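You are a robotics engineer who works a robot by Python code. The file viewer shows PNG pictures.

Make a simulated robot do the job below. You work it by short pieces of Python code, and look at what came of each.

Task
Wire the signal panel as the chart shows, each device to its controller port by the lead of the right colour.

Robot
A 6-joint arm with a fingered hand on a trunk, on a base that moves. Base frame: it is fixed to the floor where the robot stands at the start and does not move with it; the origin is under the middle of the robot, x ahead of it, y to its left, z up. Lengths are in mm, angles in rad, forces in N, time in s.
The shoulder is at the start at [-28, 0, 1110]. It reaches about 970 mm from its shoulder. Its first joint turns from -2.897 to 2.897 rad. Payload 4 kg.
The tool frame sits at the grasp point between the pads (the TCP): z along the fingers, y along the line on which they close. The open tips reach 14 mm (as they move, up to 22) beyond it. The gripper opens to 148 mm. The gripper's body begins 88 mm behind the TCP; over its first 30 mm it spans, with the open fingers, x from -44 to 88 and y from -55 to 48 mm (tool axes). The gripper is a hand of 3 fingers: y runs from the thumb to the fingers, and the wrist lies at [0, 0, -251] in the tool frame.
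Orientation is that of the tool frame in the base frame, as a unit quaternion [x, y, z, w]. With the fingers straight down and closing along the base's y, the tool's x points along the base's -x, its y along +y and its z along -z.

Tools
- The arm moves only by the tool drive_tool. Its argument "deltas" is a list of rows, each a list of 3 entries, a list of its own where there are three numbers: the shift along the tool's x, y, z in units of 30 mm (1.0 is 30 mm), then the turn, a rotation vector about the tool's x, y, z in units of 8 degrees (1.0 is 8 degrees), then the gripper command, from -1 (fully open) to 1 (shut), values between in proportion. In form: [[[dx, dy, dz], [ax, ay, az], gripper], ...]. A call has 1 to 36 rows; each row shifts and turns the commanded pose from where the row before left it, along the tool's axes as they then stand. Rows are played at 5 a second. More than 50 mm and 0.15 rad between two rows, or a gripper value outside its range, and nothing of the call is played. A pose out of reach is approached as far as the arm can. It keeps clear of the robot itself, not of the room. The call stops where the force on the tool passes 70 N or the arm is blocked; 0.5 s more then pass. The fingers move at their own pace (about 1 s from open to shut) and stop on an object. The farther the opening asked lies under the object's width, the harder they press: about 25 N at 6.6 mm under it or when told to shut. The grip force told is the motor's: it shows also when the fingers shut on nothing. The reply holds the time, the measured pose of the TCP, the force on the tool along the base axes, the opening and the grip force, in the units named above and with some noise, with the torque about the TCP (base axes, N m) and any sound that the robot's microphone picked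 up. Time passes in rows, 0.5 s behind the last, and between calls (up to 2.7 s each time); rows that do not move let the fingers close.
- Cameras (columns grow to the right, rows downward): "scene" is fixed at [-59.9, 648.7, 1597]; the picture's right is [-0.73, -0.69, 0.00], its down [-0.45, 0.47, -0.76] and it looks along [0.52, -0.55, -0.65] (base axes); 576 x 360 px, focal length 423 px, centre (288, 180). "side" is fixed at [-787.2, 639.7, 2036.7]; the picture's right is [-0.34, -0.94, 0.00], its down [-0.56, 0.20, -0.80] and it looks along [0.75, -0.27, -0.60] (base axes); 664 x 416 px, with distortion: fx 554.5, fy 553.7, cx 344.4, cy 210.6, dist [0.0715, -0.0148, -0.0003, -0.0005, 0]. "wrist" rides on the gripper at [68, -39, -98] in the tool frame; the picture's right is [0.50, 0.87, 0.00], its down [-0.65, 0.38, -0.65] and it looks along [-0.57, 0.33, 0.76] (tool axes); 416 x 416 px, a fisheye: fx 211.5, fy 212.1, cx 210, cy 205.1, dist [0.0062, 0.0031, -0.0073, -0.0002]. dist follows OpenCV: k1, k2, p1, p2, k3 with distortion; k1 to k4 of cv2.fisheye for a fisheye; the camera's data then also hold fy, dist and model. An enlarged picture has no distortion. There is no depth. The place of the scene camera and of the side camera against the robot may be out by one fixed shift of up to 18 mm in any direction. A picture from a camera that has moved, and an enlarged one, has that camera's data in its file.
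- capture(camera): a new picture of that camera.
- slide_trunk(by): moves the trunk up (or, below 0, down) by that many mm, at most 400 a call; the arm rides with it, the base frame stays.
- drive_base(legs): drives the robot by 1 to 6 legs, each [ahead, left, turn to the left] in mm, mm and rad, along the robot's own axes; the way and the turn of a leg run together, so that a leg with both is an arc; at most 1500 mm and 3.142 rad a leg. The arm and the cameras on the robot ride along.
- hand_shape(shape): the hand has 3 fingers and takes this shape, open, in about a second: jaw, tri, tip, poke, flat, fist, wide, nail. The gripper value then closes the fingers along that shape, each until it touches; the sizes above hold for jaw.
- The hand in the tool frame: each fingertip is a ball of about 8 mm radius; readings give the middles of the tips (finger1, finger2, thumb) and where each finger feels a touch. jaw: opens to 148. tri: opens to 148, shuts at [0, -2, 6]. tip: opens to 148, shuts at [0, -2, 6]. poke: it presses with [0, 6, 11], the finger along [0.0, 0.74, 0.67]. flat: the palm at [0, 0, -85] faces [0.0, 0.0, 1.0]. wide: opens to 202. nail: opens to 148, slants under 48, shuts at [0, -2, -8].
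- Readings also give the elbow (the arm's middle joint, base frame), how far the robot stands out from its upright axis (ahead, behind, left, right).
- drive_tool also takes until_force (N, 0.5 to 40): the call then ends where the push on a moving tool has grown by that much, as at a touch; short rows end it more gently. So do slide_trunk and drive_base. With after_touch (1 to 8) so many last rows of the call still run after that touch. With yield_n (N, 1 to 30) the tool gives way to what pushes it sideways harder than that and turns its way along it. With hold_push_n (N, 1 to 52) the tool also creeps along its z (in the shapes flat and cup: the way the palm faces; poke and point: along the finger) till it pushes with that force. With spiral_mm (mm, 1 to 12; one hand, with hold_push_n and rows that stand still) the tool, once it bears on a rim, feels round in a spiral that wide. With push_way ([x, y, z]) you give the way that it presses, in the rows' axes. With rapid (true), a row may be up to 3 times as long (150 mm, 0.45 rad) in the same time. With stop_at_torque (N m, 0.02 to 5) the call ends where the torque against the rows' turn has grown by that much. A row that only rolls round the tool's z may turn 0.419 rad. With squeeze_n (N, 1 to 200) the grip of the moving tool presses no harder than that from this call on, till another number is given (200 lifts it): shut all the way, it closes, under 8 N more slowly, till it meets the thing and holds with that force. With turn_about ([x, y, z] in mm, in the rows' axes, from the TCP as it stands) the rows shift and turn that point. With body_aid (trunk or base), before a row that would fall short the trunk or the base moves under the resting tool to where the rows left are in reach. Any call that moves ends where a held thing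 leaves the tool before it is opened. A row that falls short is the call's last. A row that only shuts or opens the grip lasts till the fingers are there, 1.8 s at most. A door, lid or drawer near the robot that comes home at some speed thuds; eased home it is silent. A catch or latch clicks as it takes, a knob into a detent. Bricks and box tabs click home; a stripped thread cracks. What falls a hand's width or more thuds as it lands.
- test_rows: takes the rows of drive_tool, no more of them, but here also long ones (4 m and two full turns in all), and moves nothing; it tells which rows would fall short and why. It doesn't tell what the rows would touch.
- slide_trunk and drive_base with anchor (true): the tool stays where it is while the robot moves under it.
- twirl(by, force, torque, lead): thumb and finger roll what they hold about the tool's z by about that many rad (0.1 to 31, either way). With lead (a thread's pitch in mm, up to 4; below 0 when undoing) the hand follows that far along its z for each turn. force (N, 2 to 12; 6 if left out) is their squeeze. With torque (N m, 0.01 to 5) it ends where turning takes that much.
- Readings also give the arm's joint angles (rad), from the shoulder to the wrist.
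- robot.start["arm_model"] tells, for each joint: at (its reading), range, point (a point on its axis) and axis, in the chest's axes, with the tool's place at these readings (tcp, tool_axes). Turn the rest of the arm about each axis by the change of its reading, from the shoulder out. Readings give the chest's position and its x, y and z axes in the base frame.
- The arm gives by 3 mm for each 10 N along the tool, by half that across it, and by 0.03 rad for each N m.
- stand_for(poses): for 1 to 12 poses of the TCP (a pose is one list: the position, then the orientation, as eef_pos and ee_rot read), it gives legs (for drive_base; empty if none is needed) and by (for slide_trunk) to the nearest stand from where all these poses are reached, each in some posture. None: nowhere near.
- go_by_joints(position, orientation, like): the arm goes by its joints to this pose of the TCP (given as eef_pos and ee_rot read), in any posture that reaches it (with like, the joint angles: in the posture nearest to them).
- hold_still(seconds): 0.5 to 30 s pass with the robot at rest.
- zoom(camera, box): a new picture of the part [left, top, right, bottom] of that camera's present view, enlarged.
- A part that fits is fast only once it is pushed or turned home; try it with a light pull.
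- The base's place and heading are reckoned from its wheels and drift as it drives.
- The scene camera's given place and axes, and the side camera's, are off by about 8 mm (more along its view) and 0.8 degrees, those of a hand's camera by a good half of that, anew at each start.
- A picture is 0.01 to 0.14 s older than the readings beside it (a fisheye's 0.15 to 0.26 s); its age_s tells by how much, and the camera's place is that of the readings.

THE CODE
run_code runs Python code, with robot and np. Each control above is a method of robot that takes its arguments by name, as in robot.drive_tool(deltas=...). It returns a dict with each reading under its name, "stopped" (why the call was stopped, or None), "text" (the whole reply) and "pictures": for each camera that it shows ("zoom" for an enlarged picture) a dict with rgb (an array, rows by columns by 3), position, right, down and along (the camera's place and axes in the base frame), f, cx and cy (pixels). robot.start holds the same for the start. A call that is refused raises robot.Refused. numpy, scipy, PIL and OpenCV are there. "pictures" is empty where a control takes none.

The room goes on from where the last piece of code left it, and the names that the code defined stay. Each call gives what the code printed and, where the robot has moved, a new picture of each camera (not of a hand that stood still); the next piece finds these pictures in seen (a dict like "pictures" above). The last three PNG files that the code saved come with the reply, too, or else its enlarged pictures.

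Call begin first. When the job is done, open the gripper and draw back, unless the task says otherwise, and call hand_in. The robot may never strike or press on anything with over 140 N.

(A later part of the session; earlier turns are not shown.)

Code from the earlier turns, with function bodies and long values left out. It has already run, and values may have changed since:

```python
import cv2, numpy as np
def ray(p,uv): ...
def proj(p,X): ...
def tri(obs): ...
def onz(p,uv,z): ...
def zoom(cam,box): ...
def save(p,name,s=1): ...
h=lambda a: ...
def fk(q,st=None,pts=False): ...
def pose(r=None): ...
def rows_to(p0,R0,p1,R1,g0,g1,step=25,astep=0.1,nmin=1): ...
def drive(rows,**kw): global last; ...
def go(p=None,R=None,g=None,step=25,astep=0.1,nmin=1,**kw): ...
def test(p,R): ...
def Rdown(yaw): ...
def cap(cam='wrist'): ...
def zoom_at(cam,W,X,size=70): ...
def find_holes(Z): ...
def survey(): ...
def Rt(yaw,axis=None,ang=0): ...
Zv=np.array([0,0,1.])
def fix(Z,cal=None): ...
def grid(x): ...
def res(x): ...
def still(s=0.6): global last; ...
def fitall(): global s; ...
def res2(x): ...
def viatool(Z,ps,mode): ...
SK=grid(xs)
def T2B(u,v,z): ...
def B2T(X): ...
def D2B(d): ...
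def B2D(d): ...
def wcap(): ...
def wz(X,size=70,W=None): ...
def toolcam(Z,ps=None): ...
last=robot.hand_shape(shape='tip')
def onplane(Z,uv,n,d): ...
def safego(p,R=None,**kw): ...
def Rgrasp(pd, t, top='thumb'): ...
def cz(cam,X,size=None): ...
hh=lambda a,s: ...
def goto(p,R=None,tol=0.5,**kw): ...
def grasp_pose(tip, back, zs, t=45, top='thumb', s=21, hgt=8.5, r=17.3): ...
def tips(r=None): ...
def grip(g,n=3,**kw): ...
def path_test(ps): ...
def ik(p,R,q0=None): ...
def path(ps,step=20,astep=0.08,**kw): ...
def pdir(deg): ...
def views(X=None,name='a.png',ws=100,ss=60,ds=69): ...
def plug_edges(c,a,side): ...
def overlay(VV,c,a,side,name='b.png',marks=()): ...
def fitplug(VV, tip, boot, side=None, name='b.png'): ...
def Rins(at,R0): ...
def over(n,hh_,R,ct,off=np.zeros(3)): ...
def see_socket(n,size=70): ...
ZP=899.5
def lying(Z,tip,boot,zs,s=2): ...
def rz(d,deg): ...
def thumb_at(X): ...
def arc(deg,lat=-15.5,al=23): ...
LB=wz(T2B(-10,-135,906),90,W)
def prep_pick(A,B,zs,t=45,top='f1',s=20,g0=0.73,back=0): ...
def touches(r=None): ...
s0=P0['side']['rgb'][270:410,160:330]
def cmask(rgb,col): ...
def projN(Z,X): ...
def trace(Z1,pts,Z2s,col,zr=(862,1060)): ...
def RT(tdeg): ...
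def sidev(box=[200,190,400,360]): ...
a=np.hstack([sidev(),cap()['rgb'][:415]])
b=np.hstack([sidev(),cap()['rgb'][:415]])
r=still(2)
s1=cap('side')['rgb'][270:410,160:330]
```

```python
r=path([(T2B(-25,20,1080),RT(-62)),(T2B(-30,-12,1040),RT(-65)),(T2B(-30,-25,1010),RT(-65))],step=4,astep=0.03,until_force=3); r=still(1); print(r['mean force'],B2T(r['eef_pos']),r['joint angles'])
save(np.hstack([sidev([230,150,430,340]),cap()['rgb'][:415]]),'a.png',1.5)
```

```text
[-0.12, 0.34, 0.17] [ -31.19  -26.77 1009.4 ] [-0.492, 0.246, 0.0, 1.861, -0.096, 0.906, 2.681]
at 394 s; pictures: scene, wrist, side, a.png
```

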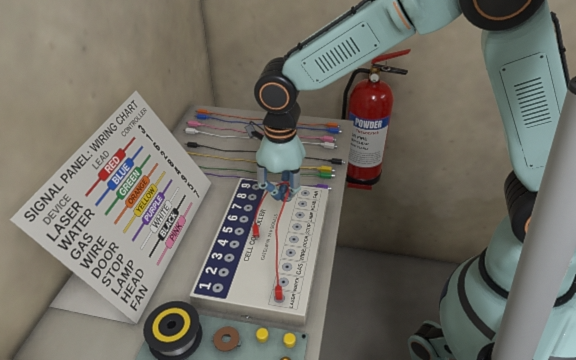

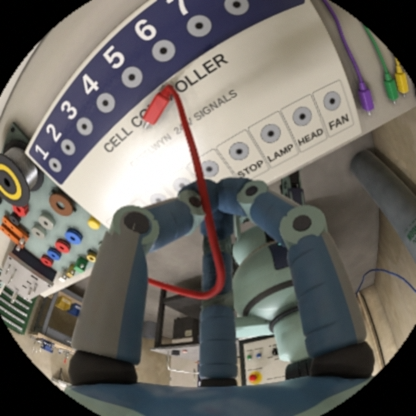

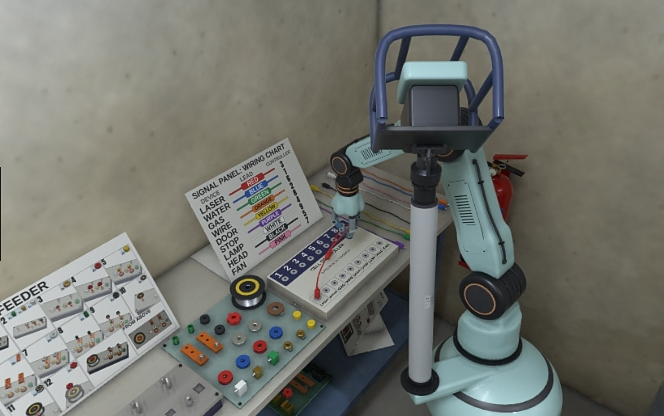

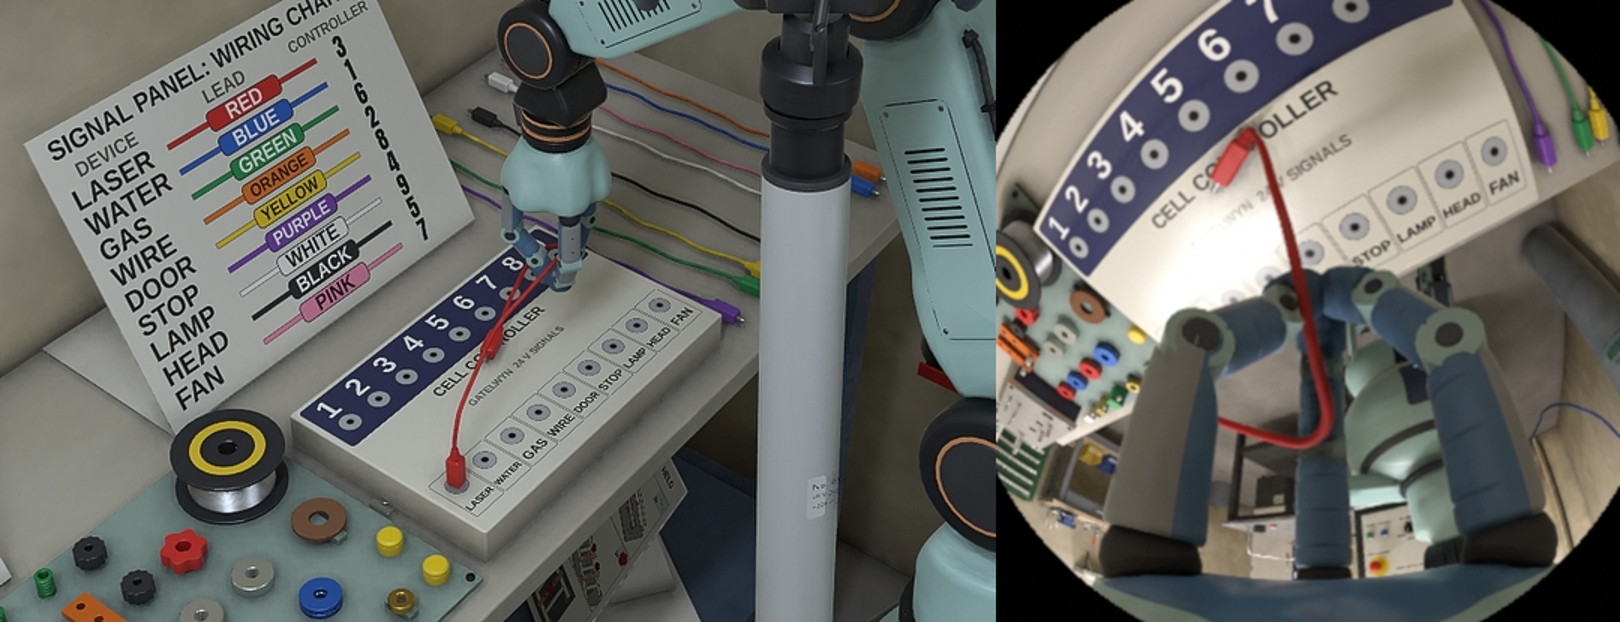

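```python
r=path([(T2B(-70,-15,975),RT(-70)),(T2B(-85,-5,940),RT(-70))],step=5,astep=0.03,until_force=3)
grip(0.2,5); r=go(pose()[0]+Zv*80,step=8,until_force=3)
path([(T2B(30,-10,1030),Rdown(92.5))]); still()
save(sidev([250,190,420,330]),'b.png',1.5)
LB=wz(T2B(25,0,906),110); save(LB,'a.png',2)
```

```text
0.2 w 59.0 F 0.0 tips [[32.9, 19.7, 6.4], [-32.6, 19.2, 5.8], [0.1, -37.0, 5.6]] touch None wf [-0.04, 0.01, -0.13]
Traceback (most recent call last):
  File "code57", line 4, in <module>
    path([(T2B(30,-10,1030),Rdown(92.5))]); still()
    ~~~~^^^^^^^^^^^^^^^^^^^^^^^^^^^^^^^^^^
  File "code31", line 12, in path
    if not tx.startswith('every row'): raise Exception('unreachable: '+tx)
                                       ^^^^^^^^^^^^^^^^^^^^^^^^^^^^^^^^^^^
Exception: unreachable: would fall short: row 1, 2, 3, 4, 5, 6 (row 1: joint 6 at its end (1 is at the shoulder); short by 9.0 mm and 0.192 rad; another posture of the arm reaches the last pose; with body_aid the robot looks for a place from which the rows are in reach)
fingertips at the last pose, as now bent (base frame): [[401.0, 272.0, 1024.0], [466.0, 275.0, 1024.0], [437.0, 217.0, 1024.0]]
at 404 s; pictures: scene, wrist, side
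```

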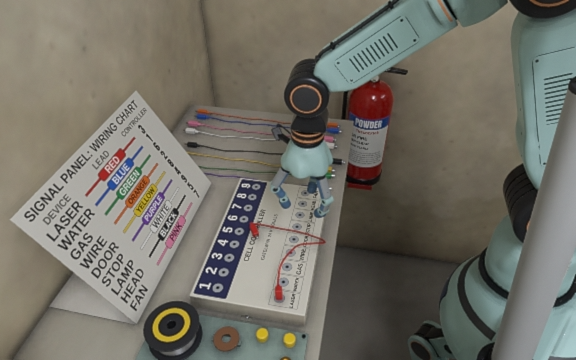

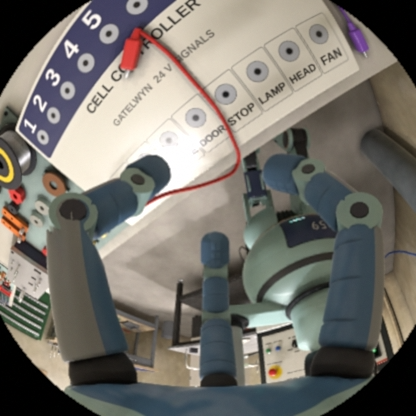

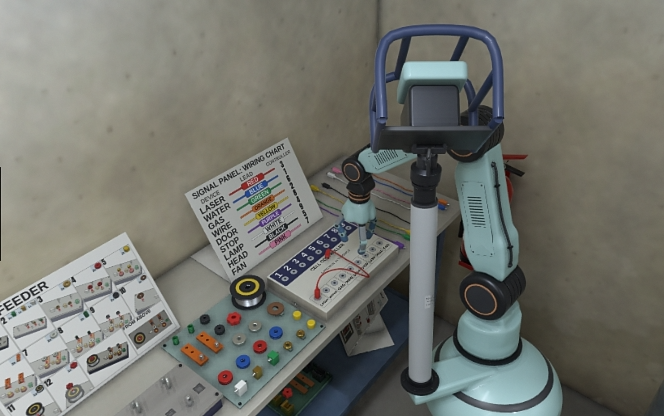

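```python
def ikbest(p,R):
    best=None
    for j7 in (last['joint angles'][6],-2,0,2):
        q0=np.array(last['joint angles'],float); q0[6]=j7
        q,e=ik(p,R,q0)
        c=e*10+np.abs(q-np.array(last['joint angles'])).sum()
        if best is None or c<best[0]: best=(c,q,e)
    return best[1],best[2]
def jmove(p,R,**kw):
    q1,e=ikbest(p,R); q0=np.array(last['joint angles'],float)
    if e>2: raise Exception(f'ik {e} {q1}')
    n=int(np.ceil(np.abs(q1-q0).max()/1.0)); p0,R0=pose()
    ps=[(p0+(p-p0)*i/n,fk(q0+(q1-q0)*i/n)[1]) for i in range(1,n)]+[(p,R)]
    return path(ps,**kw)
jmove(T2B(35,-10,1030),Rdown(92.5),astep=0.12); still()
save(sidev([250,190,420,330]),'b.png',1.5)
LB=wz(T2B(25,0,906),110); save(LB,'a.png',2)
```

```text
at 412 s; pictures: scene, wrist, side, b.png, a.png
```

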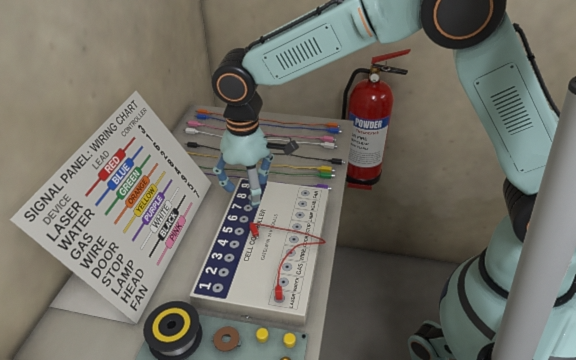

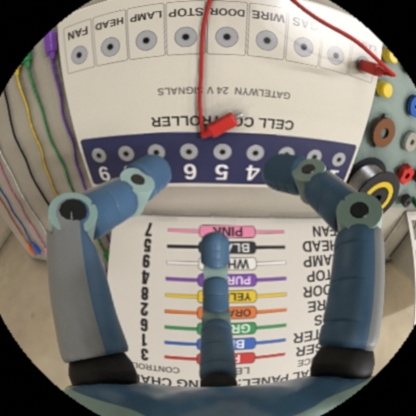

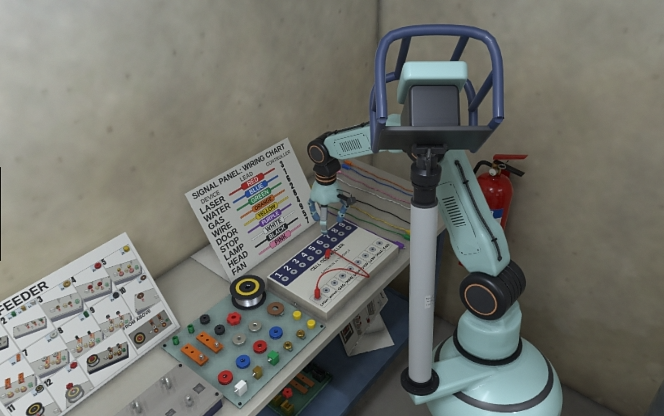

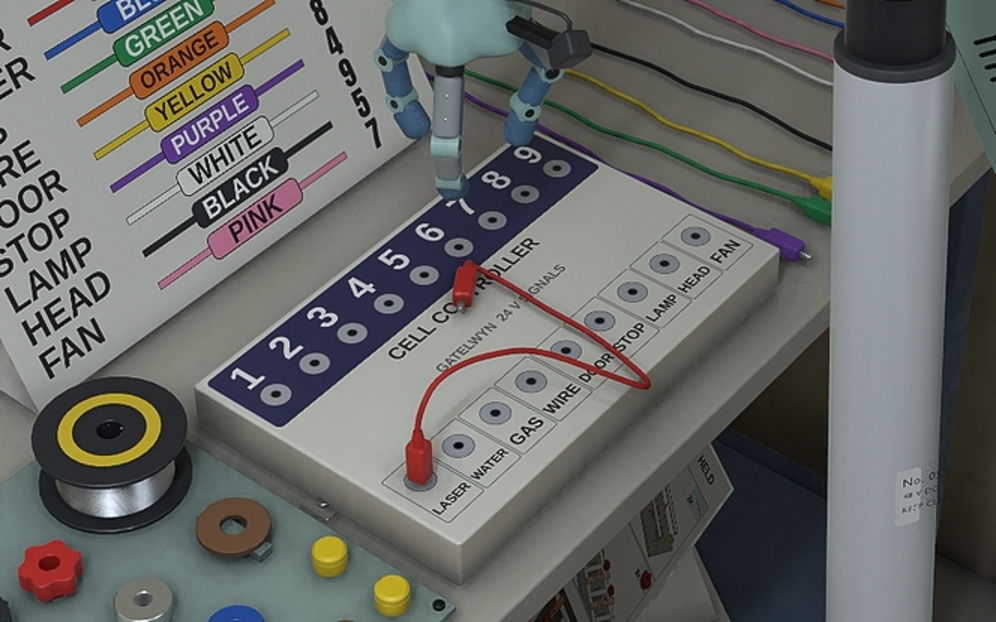

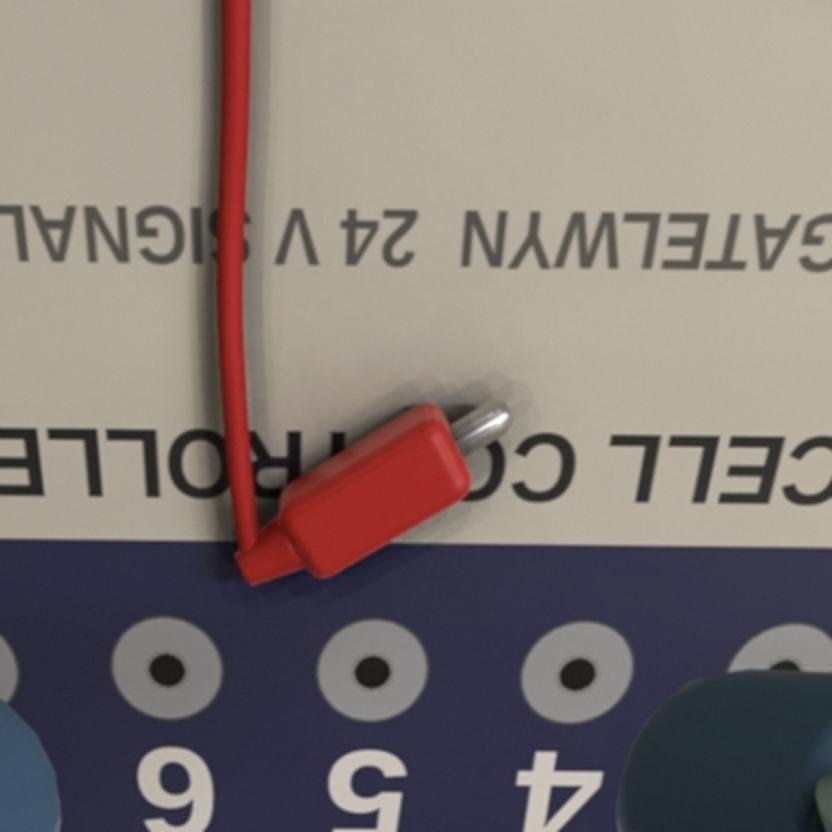

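```python
A,B=lying(LB,(508,408),(244,570),ZP)
p,R=grasp_pose(A,B,ZP,t=33,top='f1',s=21,hgt=9,r=18.5); print(ikbest(p,R))
grip(0.55,2); grip(0.70,3)
jmove(p+Zv*60,R); goto(p+Zv*20,R)
r=go(p-Zv*3,R,step=2,until_force=2); print(tips(),touches(),r['wrist_force'])
VV=views((A+B)/2,'a.png',ws=120)
for g in (0.76,0.82):
    grip(g,3); print(tips(),touches())
VV=views((A+B)/2,'b.png',ws=120)
```

```text
tip [ 13.46  17.1  906.3 ] boot [ 39.83 -24.68 906.3 ] len 49.4 dir 122.3
(array([-0.33,  0.77,  0.  ,  1.33,  0.35,  1.35, -1.47]), np.float64(0.0))
0.55 w 33.7 F 0.1 tips [[19.7, 11.7, 4.8], [-19.6, 12.4, 4.3], [0.0, -23.7, 5.6]] touch None wf [0.25, 0.28, -0.16]
0.7 w 22.6 F 0.2 tips [[16.4, 8.7, 5.1], [-16.4, 8.9, 4.9], [-0.7, -18.8, 4.6]] touch None wf [0.02, -0.02, -0.04]
STOPPED: stopped in row 12: the force on the tool changed by as much as was asked; the commanded pose now lies on the row's line, as far along as the tool got
[[ 15.64  12.31 925.63]
 [ 42.65   0.18 909.5 ]
 [ 15.56 -16.8  909.43]] [] [-0.2, 0.0, 0.8]
0.76 w 15.5 F 1.1 tips [[10.1, 6.1, 3.9], [-13.3, 8.6, 6.6], [-0.4, -15.6, 6.0]] touch [None, [-10.2, 2.8, 4.8], [-3.1, -9.3, 6.2]] wf [0.19, -0.07, 1.31]
[[ 20.45   6.4  922.75]
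 [ 39.99   1.72 910.21]
 [ 17.5  -13.99 910.06]] [None, array([ 35.1,  -2.8, 911.6]), array([ 22.8,  -9.7, 910.4])]
0.82 w 13.5 F 2.6 tips [[7.5, 5.4, 5.0], [-12.3, 8.8, 6.1], [-0.4, -15.6, 6.0]] touch [[5.9, 4.7, 13.0], [-8.6, 2.6, 5.7], [-2.7, -8.3, 6.1]] wf [-0.09, -0.07, 1.63]
[[ 21.91   5.45 921.13]
 [ 39.43   2.   911.87]
 [ 17.51 -13.97 910.74]] [array([ 20.5,   8. , 913.5]), array([ 33.4,  -2. , 912.2]), array([ 23. ,  -8.7, 911.6])]
at 424 s; pictures: scene, wrist, side, a.png, b.png
```

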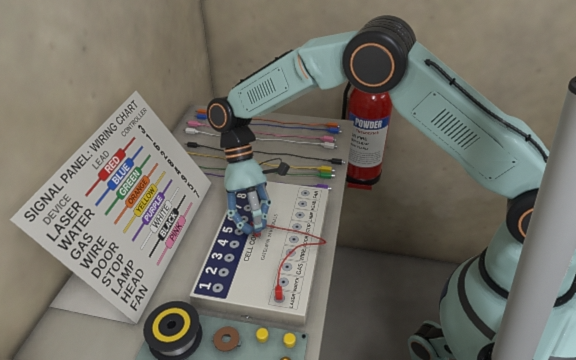

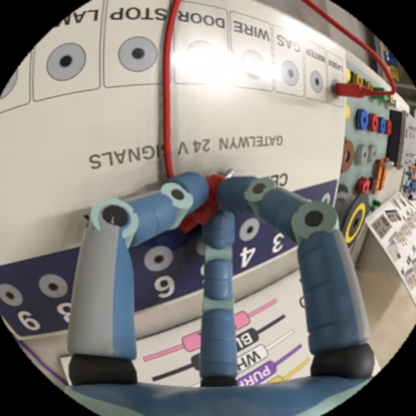

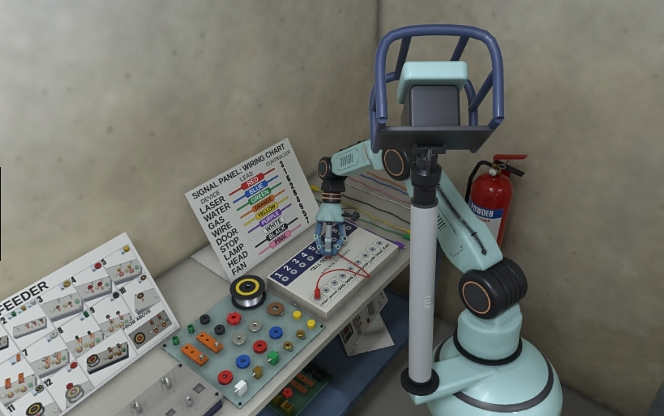

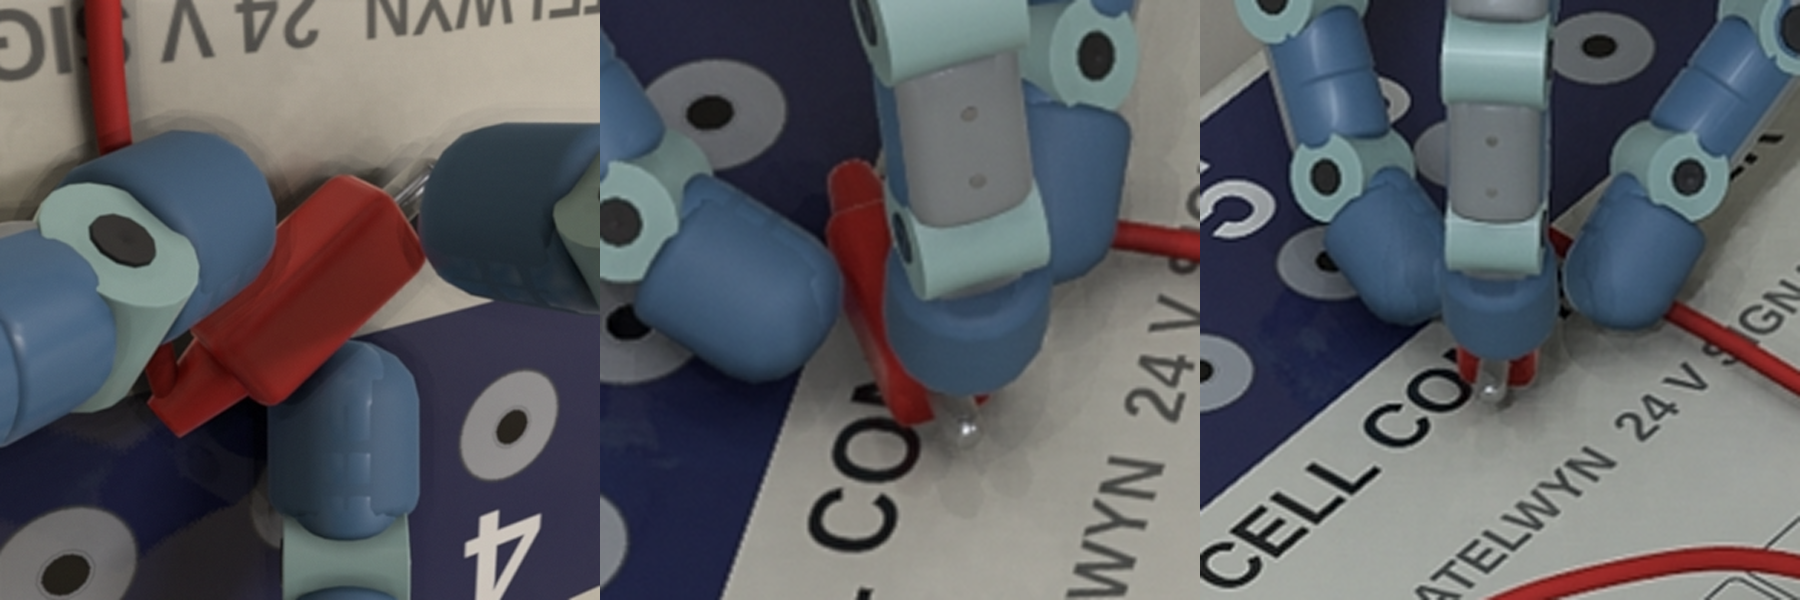

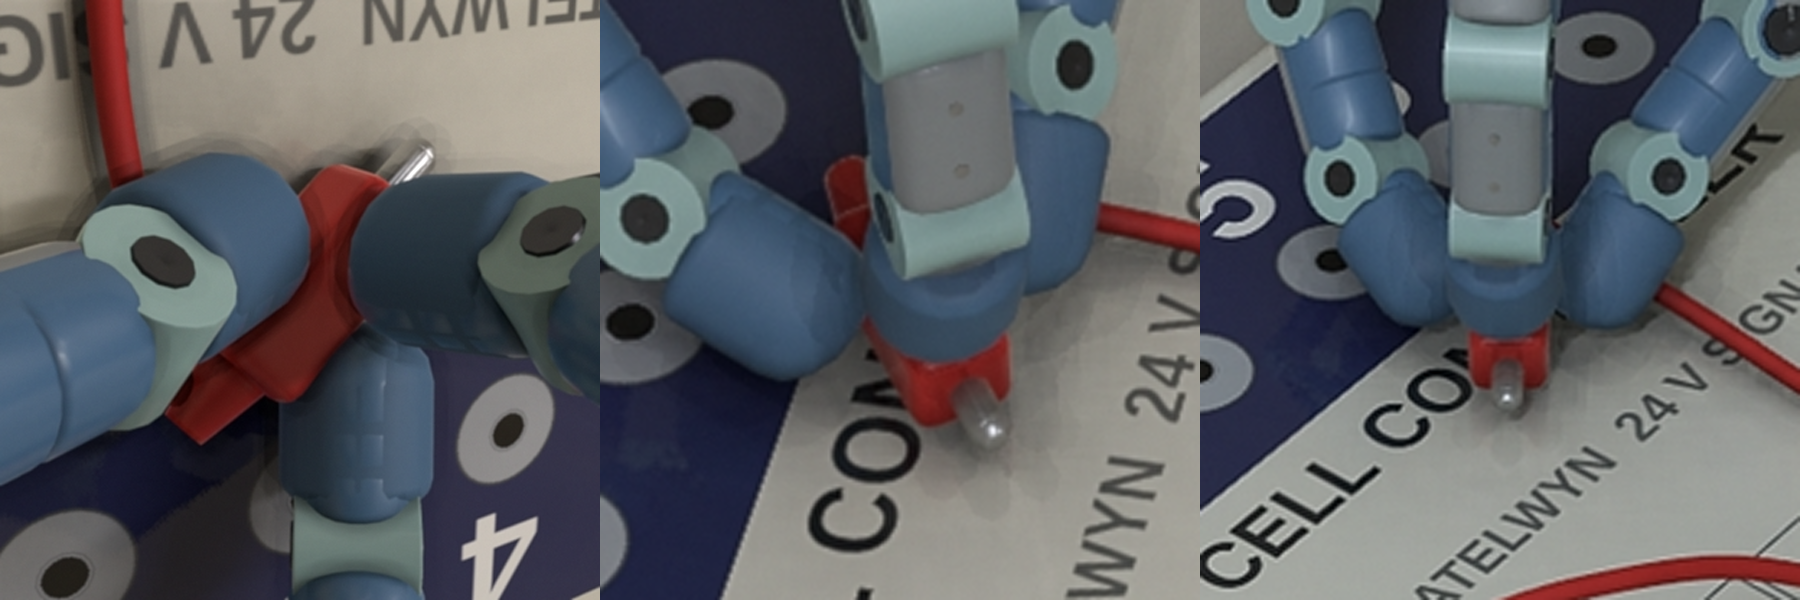

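```python
def wcrop():
    return zoom('wrist',[172,165,252,245])['rgb']
def strip(ims,name,s=0.72): save(np.hstack(ims),name,s)
grip(0.88,3)
ims=[wcrop()]
r=go(pose()[0]+Zv*16,step=2); 
for i in range(5):
    still(0.6 if i==0 else 5); ims.append(wcrop()); print(last['clock'],last['grip_width'],last['grasp_force'],last['fingertips'],last.get('touch'))
strip(ims,'b.png'); VV=views(None,'a.png')
```

```text
0.88 w 12.1 F 13.3 tips [[4.7, 2.9, 1.9], [-10.5, 8.7, 5.9], [0.0, -13.0, 5.4]] touch [[2.0, 3.7, 9.5], [-7.5, 4.0, 4.4], [-2.5, -8.2, 6.1]] wf [-0.35, 0.14, 4.46]
428.3 10.0 3.8 [[6.4, 4.0, 4.2], [-10.0, 8.8, 5.7], [0.4, -14.0, 6.0]] [None, [-8.2, 4.2, 5.9], [-1.4, -9.0, 6.9]]
433.3 9.6 3.4 [[8.5, 4.6, 4.5], [-11.2, 10.5, 6.1], [0.0, -13.5, 7.0]] [None, [-8.4, 3.6, 5.7], [-2.7, -9.3, 6.8]]
438.3 9.7 3.3 [[7.4, 5.4, 4.0], [-10.1, 9.6, 5.8], [0.2, -14.0, 5.7]] [None, [-7.8, 3.7, 6.2], [-1.8, -10.2, 5.7]]
443.3 7.6 0.3 [[9.4, 6.1, 5.6], [-12.5, 9.4, 7.4], [1.4, -15.6, 6.5]] [None, [-9.1, 4.2, 6.7], [-2.8, -9.4, 7.3]]
448.3 7.6 0.3 [[9.4, 6.1, 5.6], [-12.5, 9.4, 7.4], [1.4, -15.6, 6.5]] [None, [-9.1, 4.2, 7.3], [-3.1, -9.3, 6.9]]
at 448 s; pictures: scene, wrist, side, b.png, a.png
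```

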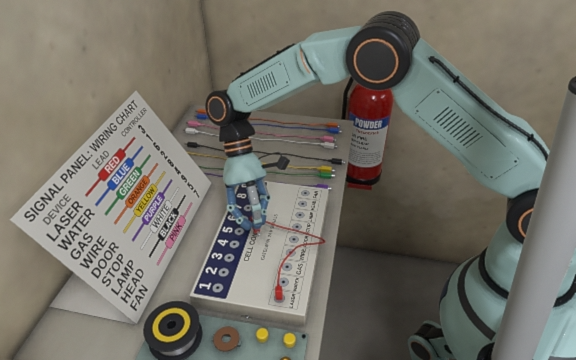

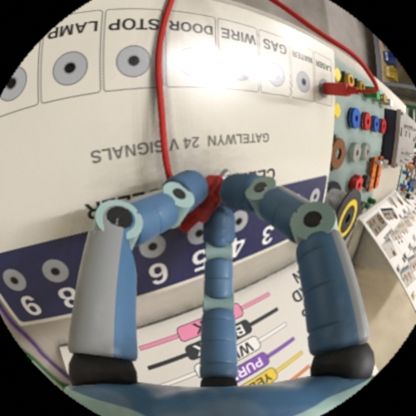

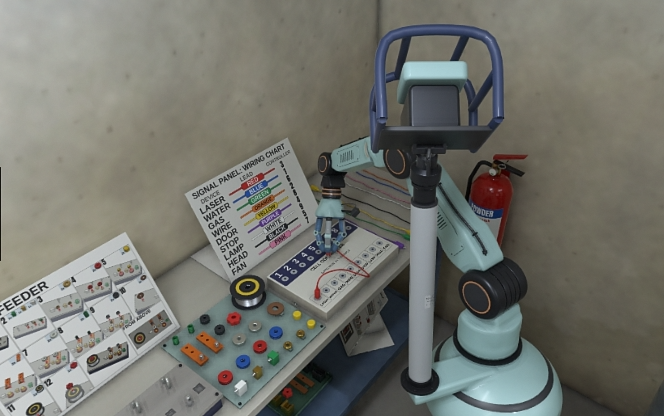

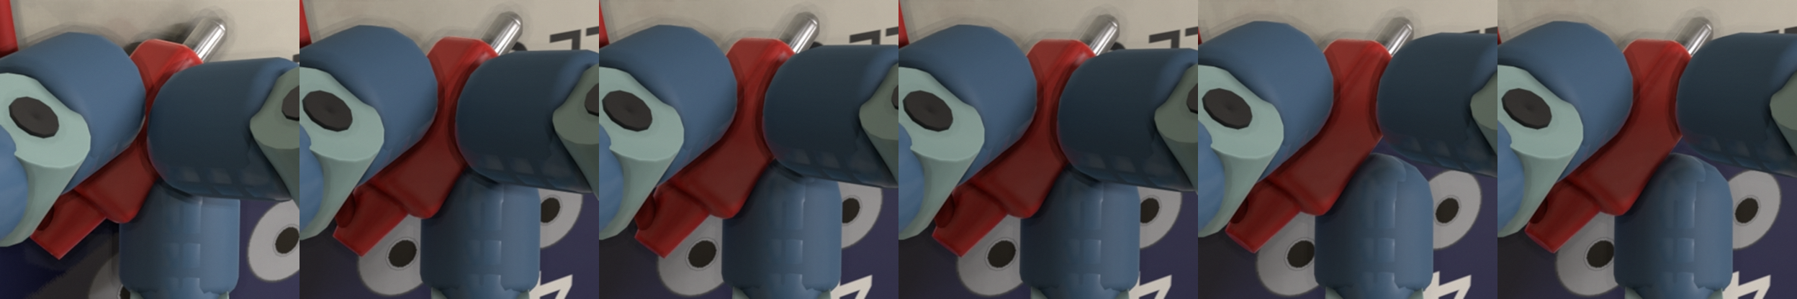

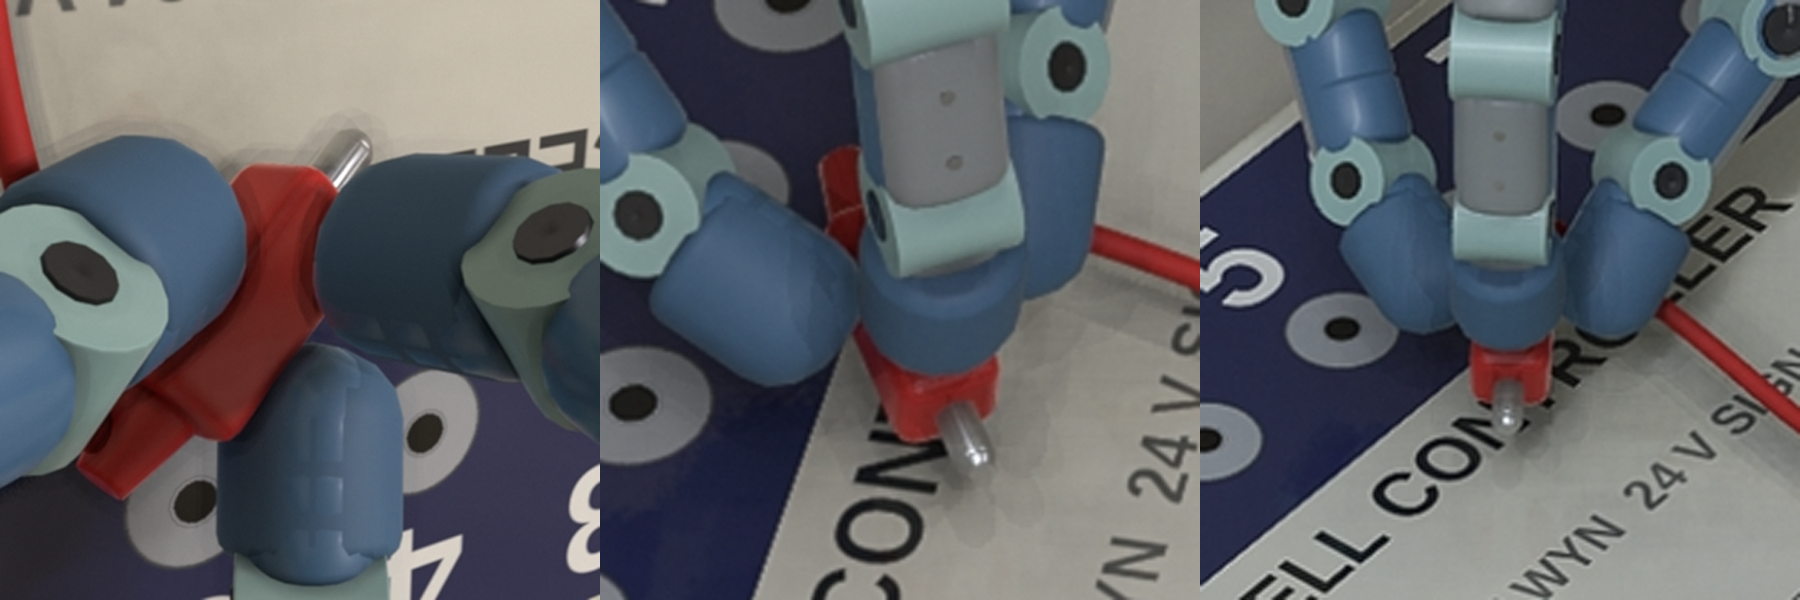

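```python
ims=[]
for sq in (6,12):
    grip(1.0,4,squeeze_n=sq); ims.append(wcrop())
    for i in range(2):
        still(8); ims.append(wcrop()); print(last['clock'],last['grip_width'],last['grasp_force'],last['fingertips'],last.get('touch'))
strip(ims,'b.png'); VV=views(None,'a.png')
```

```text
1.0 w 8.2 F 6.2 tips [[4.2, 3.4, 3.5], [-9.5, 9.7, 5.9], [0.5, -12.6, 6.1]] touch [[-0.5, 5.7, 11.2], [-7.3, 5.5, 6.6], [-1.3, -7.7, 6.3]] wf [0.22, -0.13, 0.18]
457.2 8.2 5.8 [[4.5, 2.2, 1.9], [-9.5, 9.7, 5.9], [0.5, -12.6, 6.1]] [[-0.1, 4.9, 10.4], [-6.9, 5.5, 5.5], [-1.7, -7.8, 5.6]]
465.2 8.2 5.9 [[4.5, 2.2, 1.9], [-9.5, 9.7, 5.9], [0.5, -12.6, 6.1]] [[-1.1, 5.6, 10.6], [-7.9, 4.6, 6.4], [-1.6, -8.3, 6.0]]
1.0 w 6.1 F 8.4 tips [[2.6, 0.5, 2.1], [-9.2, 9.6, 7.4], [0.2, -13.0, 6.8]] touch [[-2.1, 3.1, 9.9], [-7.1, 5.2, 5.8], [-2.2, -8.0, 7.2]] wf [0.02, -0.17, 0.03]
474.1 5.7 8.6 [[2.6, 0.5, 2.1], [-9.2, 9.6, 7.4], [0.2, -13.0, 6.8]] [[-2.4, 3.8, 10.2], [-6.6, 4.9, 5.8], [-2.2, -8.9, 6.5]]
482.1 5.7 8.3 [[2.6, 0.5, 2.1], [-9.2, 9.6, 7.4], [0.2, -13.0, 6.8]] [[-2.4, 2.7, 10.2], [-6.9, 4.3, 6.0], [-2.3, -7.7, 7.2]]
at 482 s; pictures: scene, wrist, side, b.png, a.png
```

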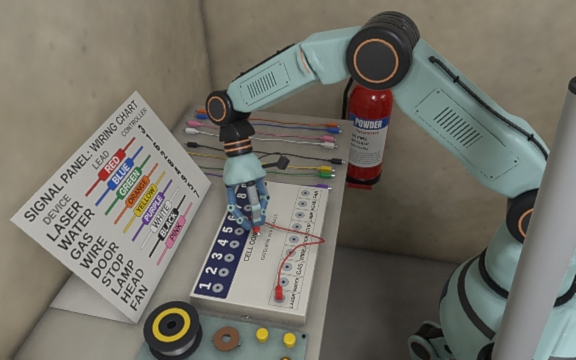

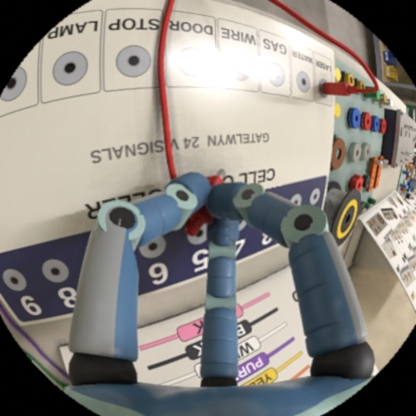

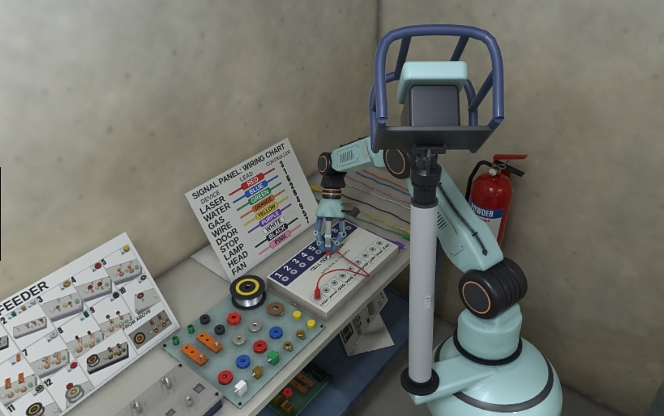

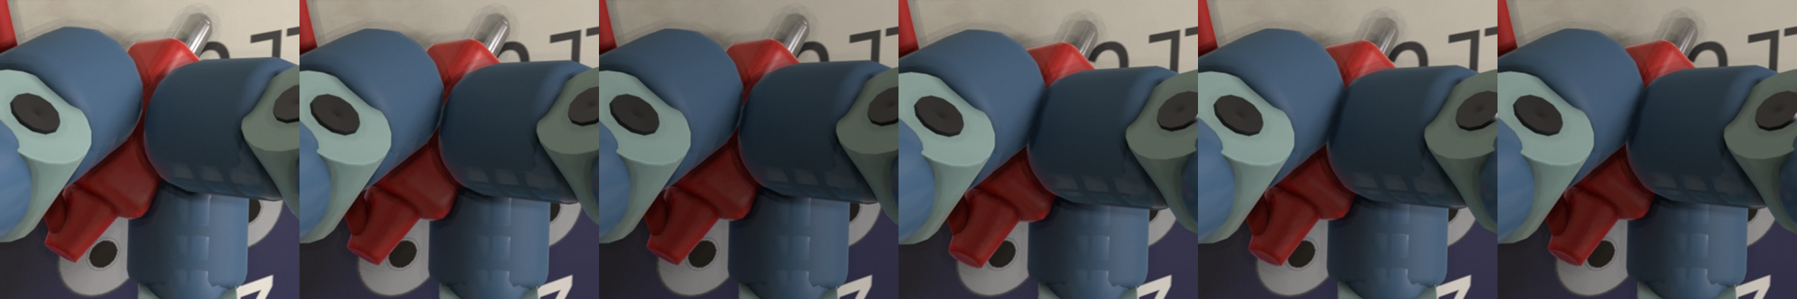

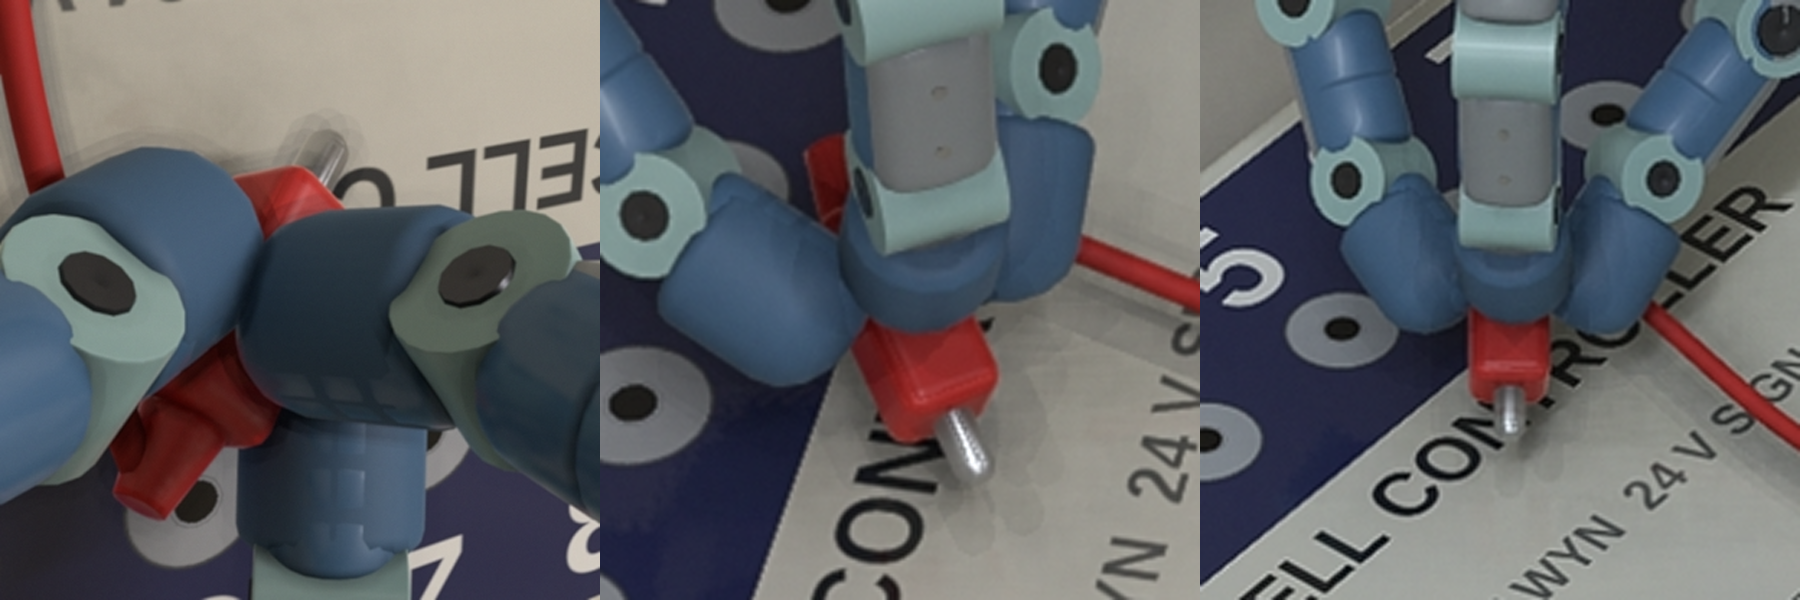

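```python
ct,at=fitplug(VV,[(326,150),(972,462),(1510,424)],[(141,503)])
def depth(ct,at,r=None):
    r=r or last; up=np.array([0.866,0.5,0]); up=up-at*(at@up); up/=np.linalg.norm(up)
    print('contacts (along from front face, above axis):',[None if f is None else (round(float(-(np.array(f)-ct)@at-7.5),1),round(float((np.array(f)-ct)@up),1)) for f in r.get('touch') or []])
depth(ct,at)
```

```text
tip(tool) [ 7.2   0.47 32.81] axis(tool) [0.52 0.19 0.83] alpha 33.4 | tip(table) [ 13.01  12.9  912.83] axis [-0.57  0.71 -0.41] res 0.22
contacts (along from front face, above axis): [(15.9, 6.6), (21.5, 6.5), (20.3, 3.3)]
at 482 s; pictures: b.png
```

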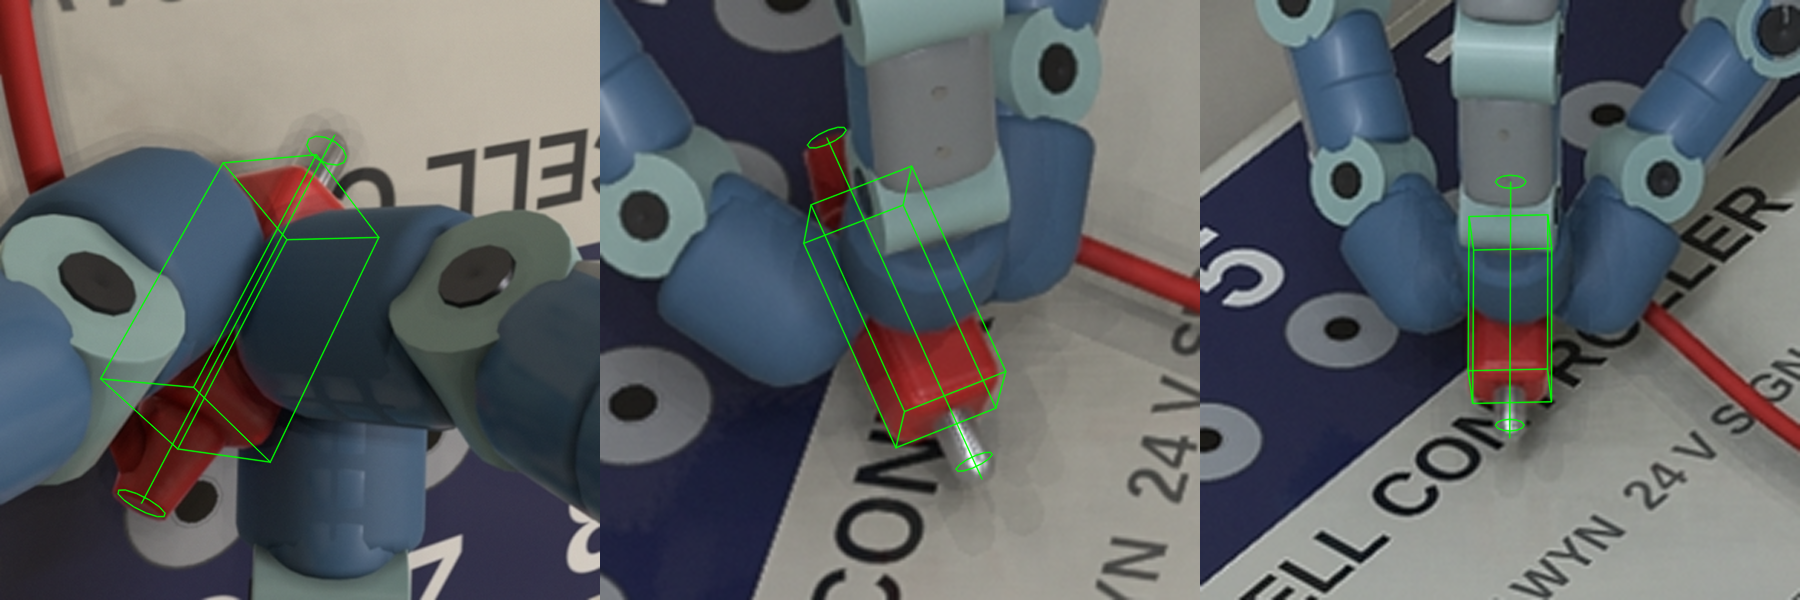

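```python
go(pose()[0]+Zv*8,step=4)
ims=[]
grip(1.0,4,squeeze_n=16); ims.append(wcrop())
for i in range(3):
    still(5); ims.append(wcrop()); print(last['clock'],last['grip_width'],last['grasp_force'],last['fingertips'],last.get('touch'))
strip(ims,'b.png'); VV=views(None,'a.png')
```

```text
1.0 w 5.8 F 11.6 tips [[2.6, 0.5, 2.1], [-8.5, 10.3, 6.4], [-0.3, -12.5, 6.8]] touch [[-2.1, 3.3, 10.7], [-6.7, 4.8, 5.3], [-2.2, -8.6, 6.6]] wf [0.31, 0.3, 0.09]
488.8 5.8 11.1 [[2.6, 0.5, 2.1], [-8.5, 10.3, 6.4], [-0.3, -12.5, 6.8]] [[-2.0, 3.3, 9.4], [-7.3, 5.3, 5.6], [-1.5, -8.6, 7.5]]
493.8 5.8 11.7 [[2.6, 0.5, 2.1], [-8.5, 10.3, 6.4], [-0.3, -12.5, 6.8]] [[-2.3, 2.9, 9.9], [-6.5, 5.0, 5.9], [-2.7, -8.4, 7.4]]
498.8 5.8 11.3 [[2.6, 0.5, 2.1], [-8.5, 10.3, 6.4], [-0.3, -12.5, 6.8]] [[-2.2, 3.3, 9.7], [-7.1, 5.4, 6.0], [-2.6, -8.5, 6.3]]
at 499 s; pictures: scene, wrist, side, b.png, a.png
```

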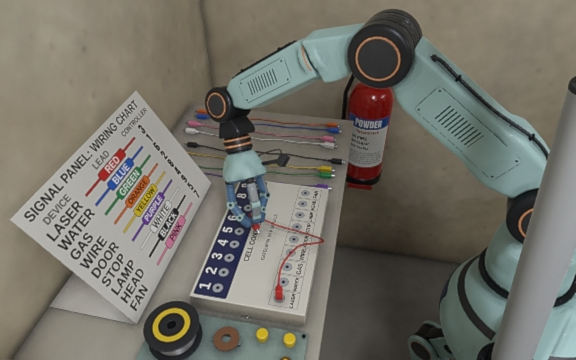

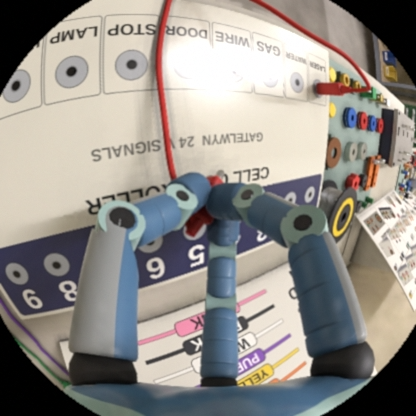

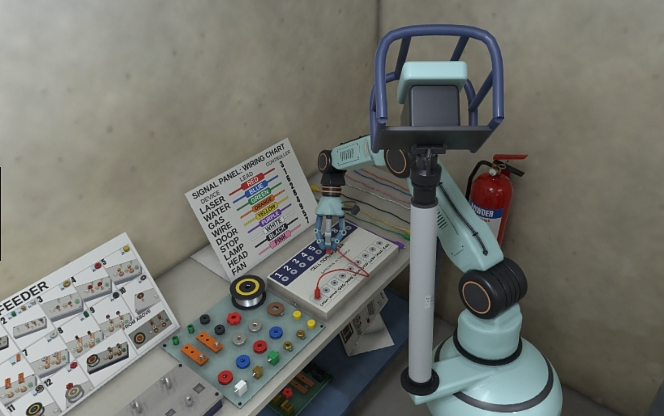

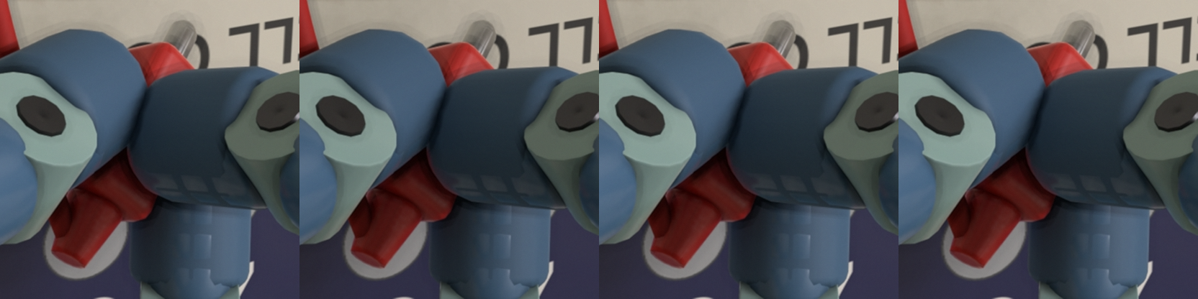

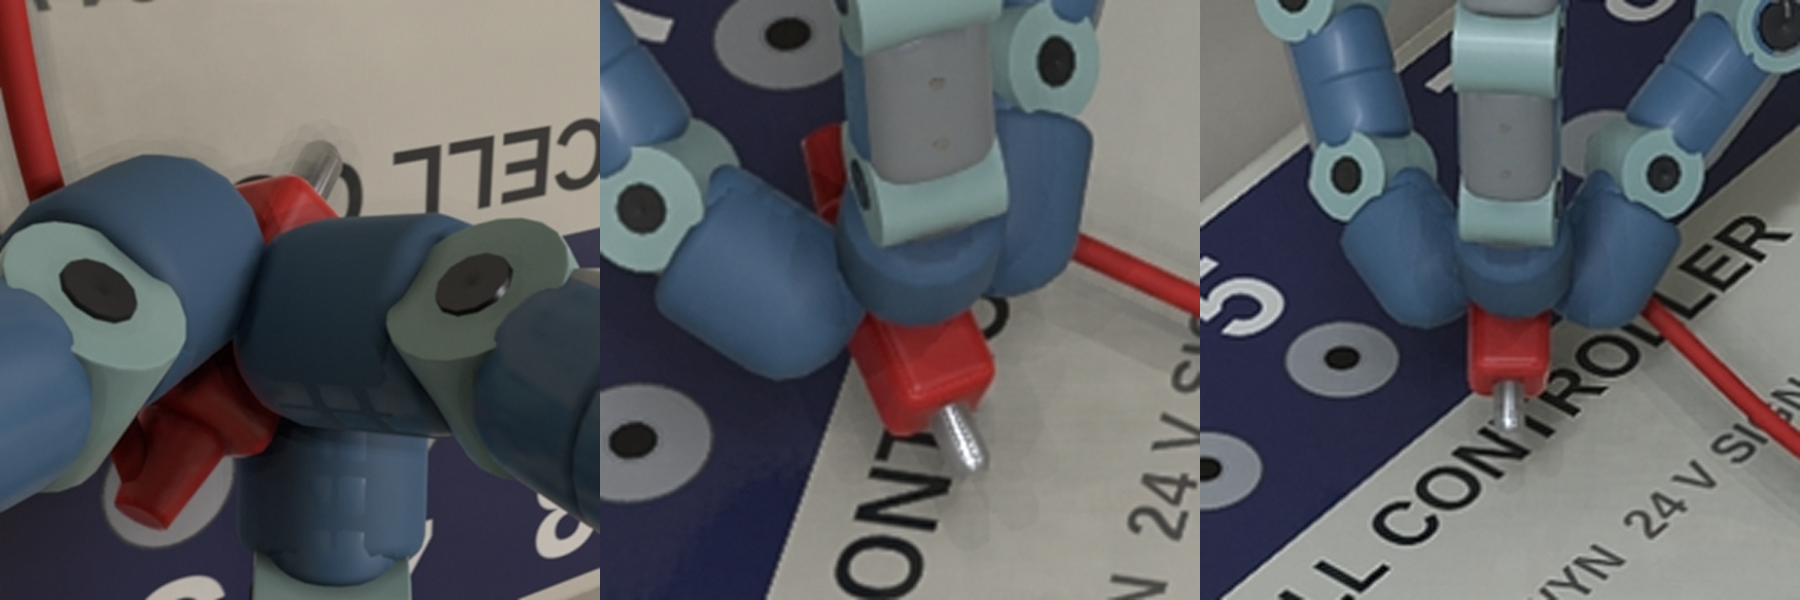

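```python
ct,at=fitplug(VV,[(322,158),(967,455),(1508,418)],[(143,514)],name=None); depth(ct,at)
def Rlean(deg,at,top='f1'): return Rins(at,Rgrasp(pdir(deg),0,top))
for d in (0,30,60,90):
    Ri=Rlean(d,at); print(d,*ikbest(over('3',0,Ri,ct),Ri))
def hover(n,Ri,ct,at,name='a.png'):
    r=goto(over(n,11,Ri,ct),Ri,step=8); still(0.6)
    X=see_socket(n); off=np.zeros(3) if X is None else X-SK[n]; print('socket off',None if X is None else B2D(off))
    p,R=pose(); VV=views(p+R@ct-R@at*10,None)
    ims=[]
    for Z in VV:
        im=Z['rgb'].copy()
        for Xm,c in ((p+R@ct,(0,255,0)),(p+R@(ct-47.5*at),(0,255,0)),(SK[n]+off,(255,255,0))):
            cv2.drawMarker(im,tuple(np.round(proj(Z,Xm)).astype(int).tolist()),c,cv2.MARKER_CROSS,9,1)
        ims.append(im)
    save(np.hstack(ims),name)
    print('grip',last['grasp_force'],last.get('touch'))
    return VV,off
Ri=Rlean(30,at)
path([(pose()[0]+Zv*25,Rgrasp(pdir(110),10,'f1')),(over('3',40,Ri,ct),Ri)],step=10)
VV,off=hover('3',Ri,ct,at)
```

```text
tip(tool) [ 6.32  0.22 31.99] axis(tool) [0.48 0.18 0.86] alpha 31.1 | tip(table) [ 13.13  12.59 920.63] axis [-0.55  0.71 -0.44] res 0.4
contacts (along from front face, above axis): [(15.1, 6.6), (20.3, 6.0), (20.4, 2.5)]
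0 [-0.68  1.07  0.    0.69 -0.11  1.81  1.19] 0.0
30 [-0.78  0.99  0.    0.87 -0.33  1.67  0.81] 0.0
60 [-0.87  0.85  0.    1.19 -0.53  1.41  0.51] 0.0
90 [-0.92  0.69  0.    1.53 -0.75  1.09  0.27] 0.0
socket off [ 0.17 -1.96  0.  ]
grip 11.4 [[-2.4, 2.7, 8.8], [-6.6, 5.9, 6.3], [-1.9, -8.5, 6.1]]
at 508 s; pictures: scene, wrist, side, a.png
```

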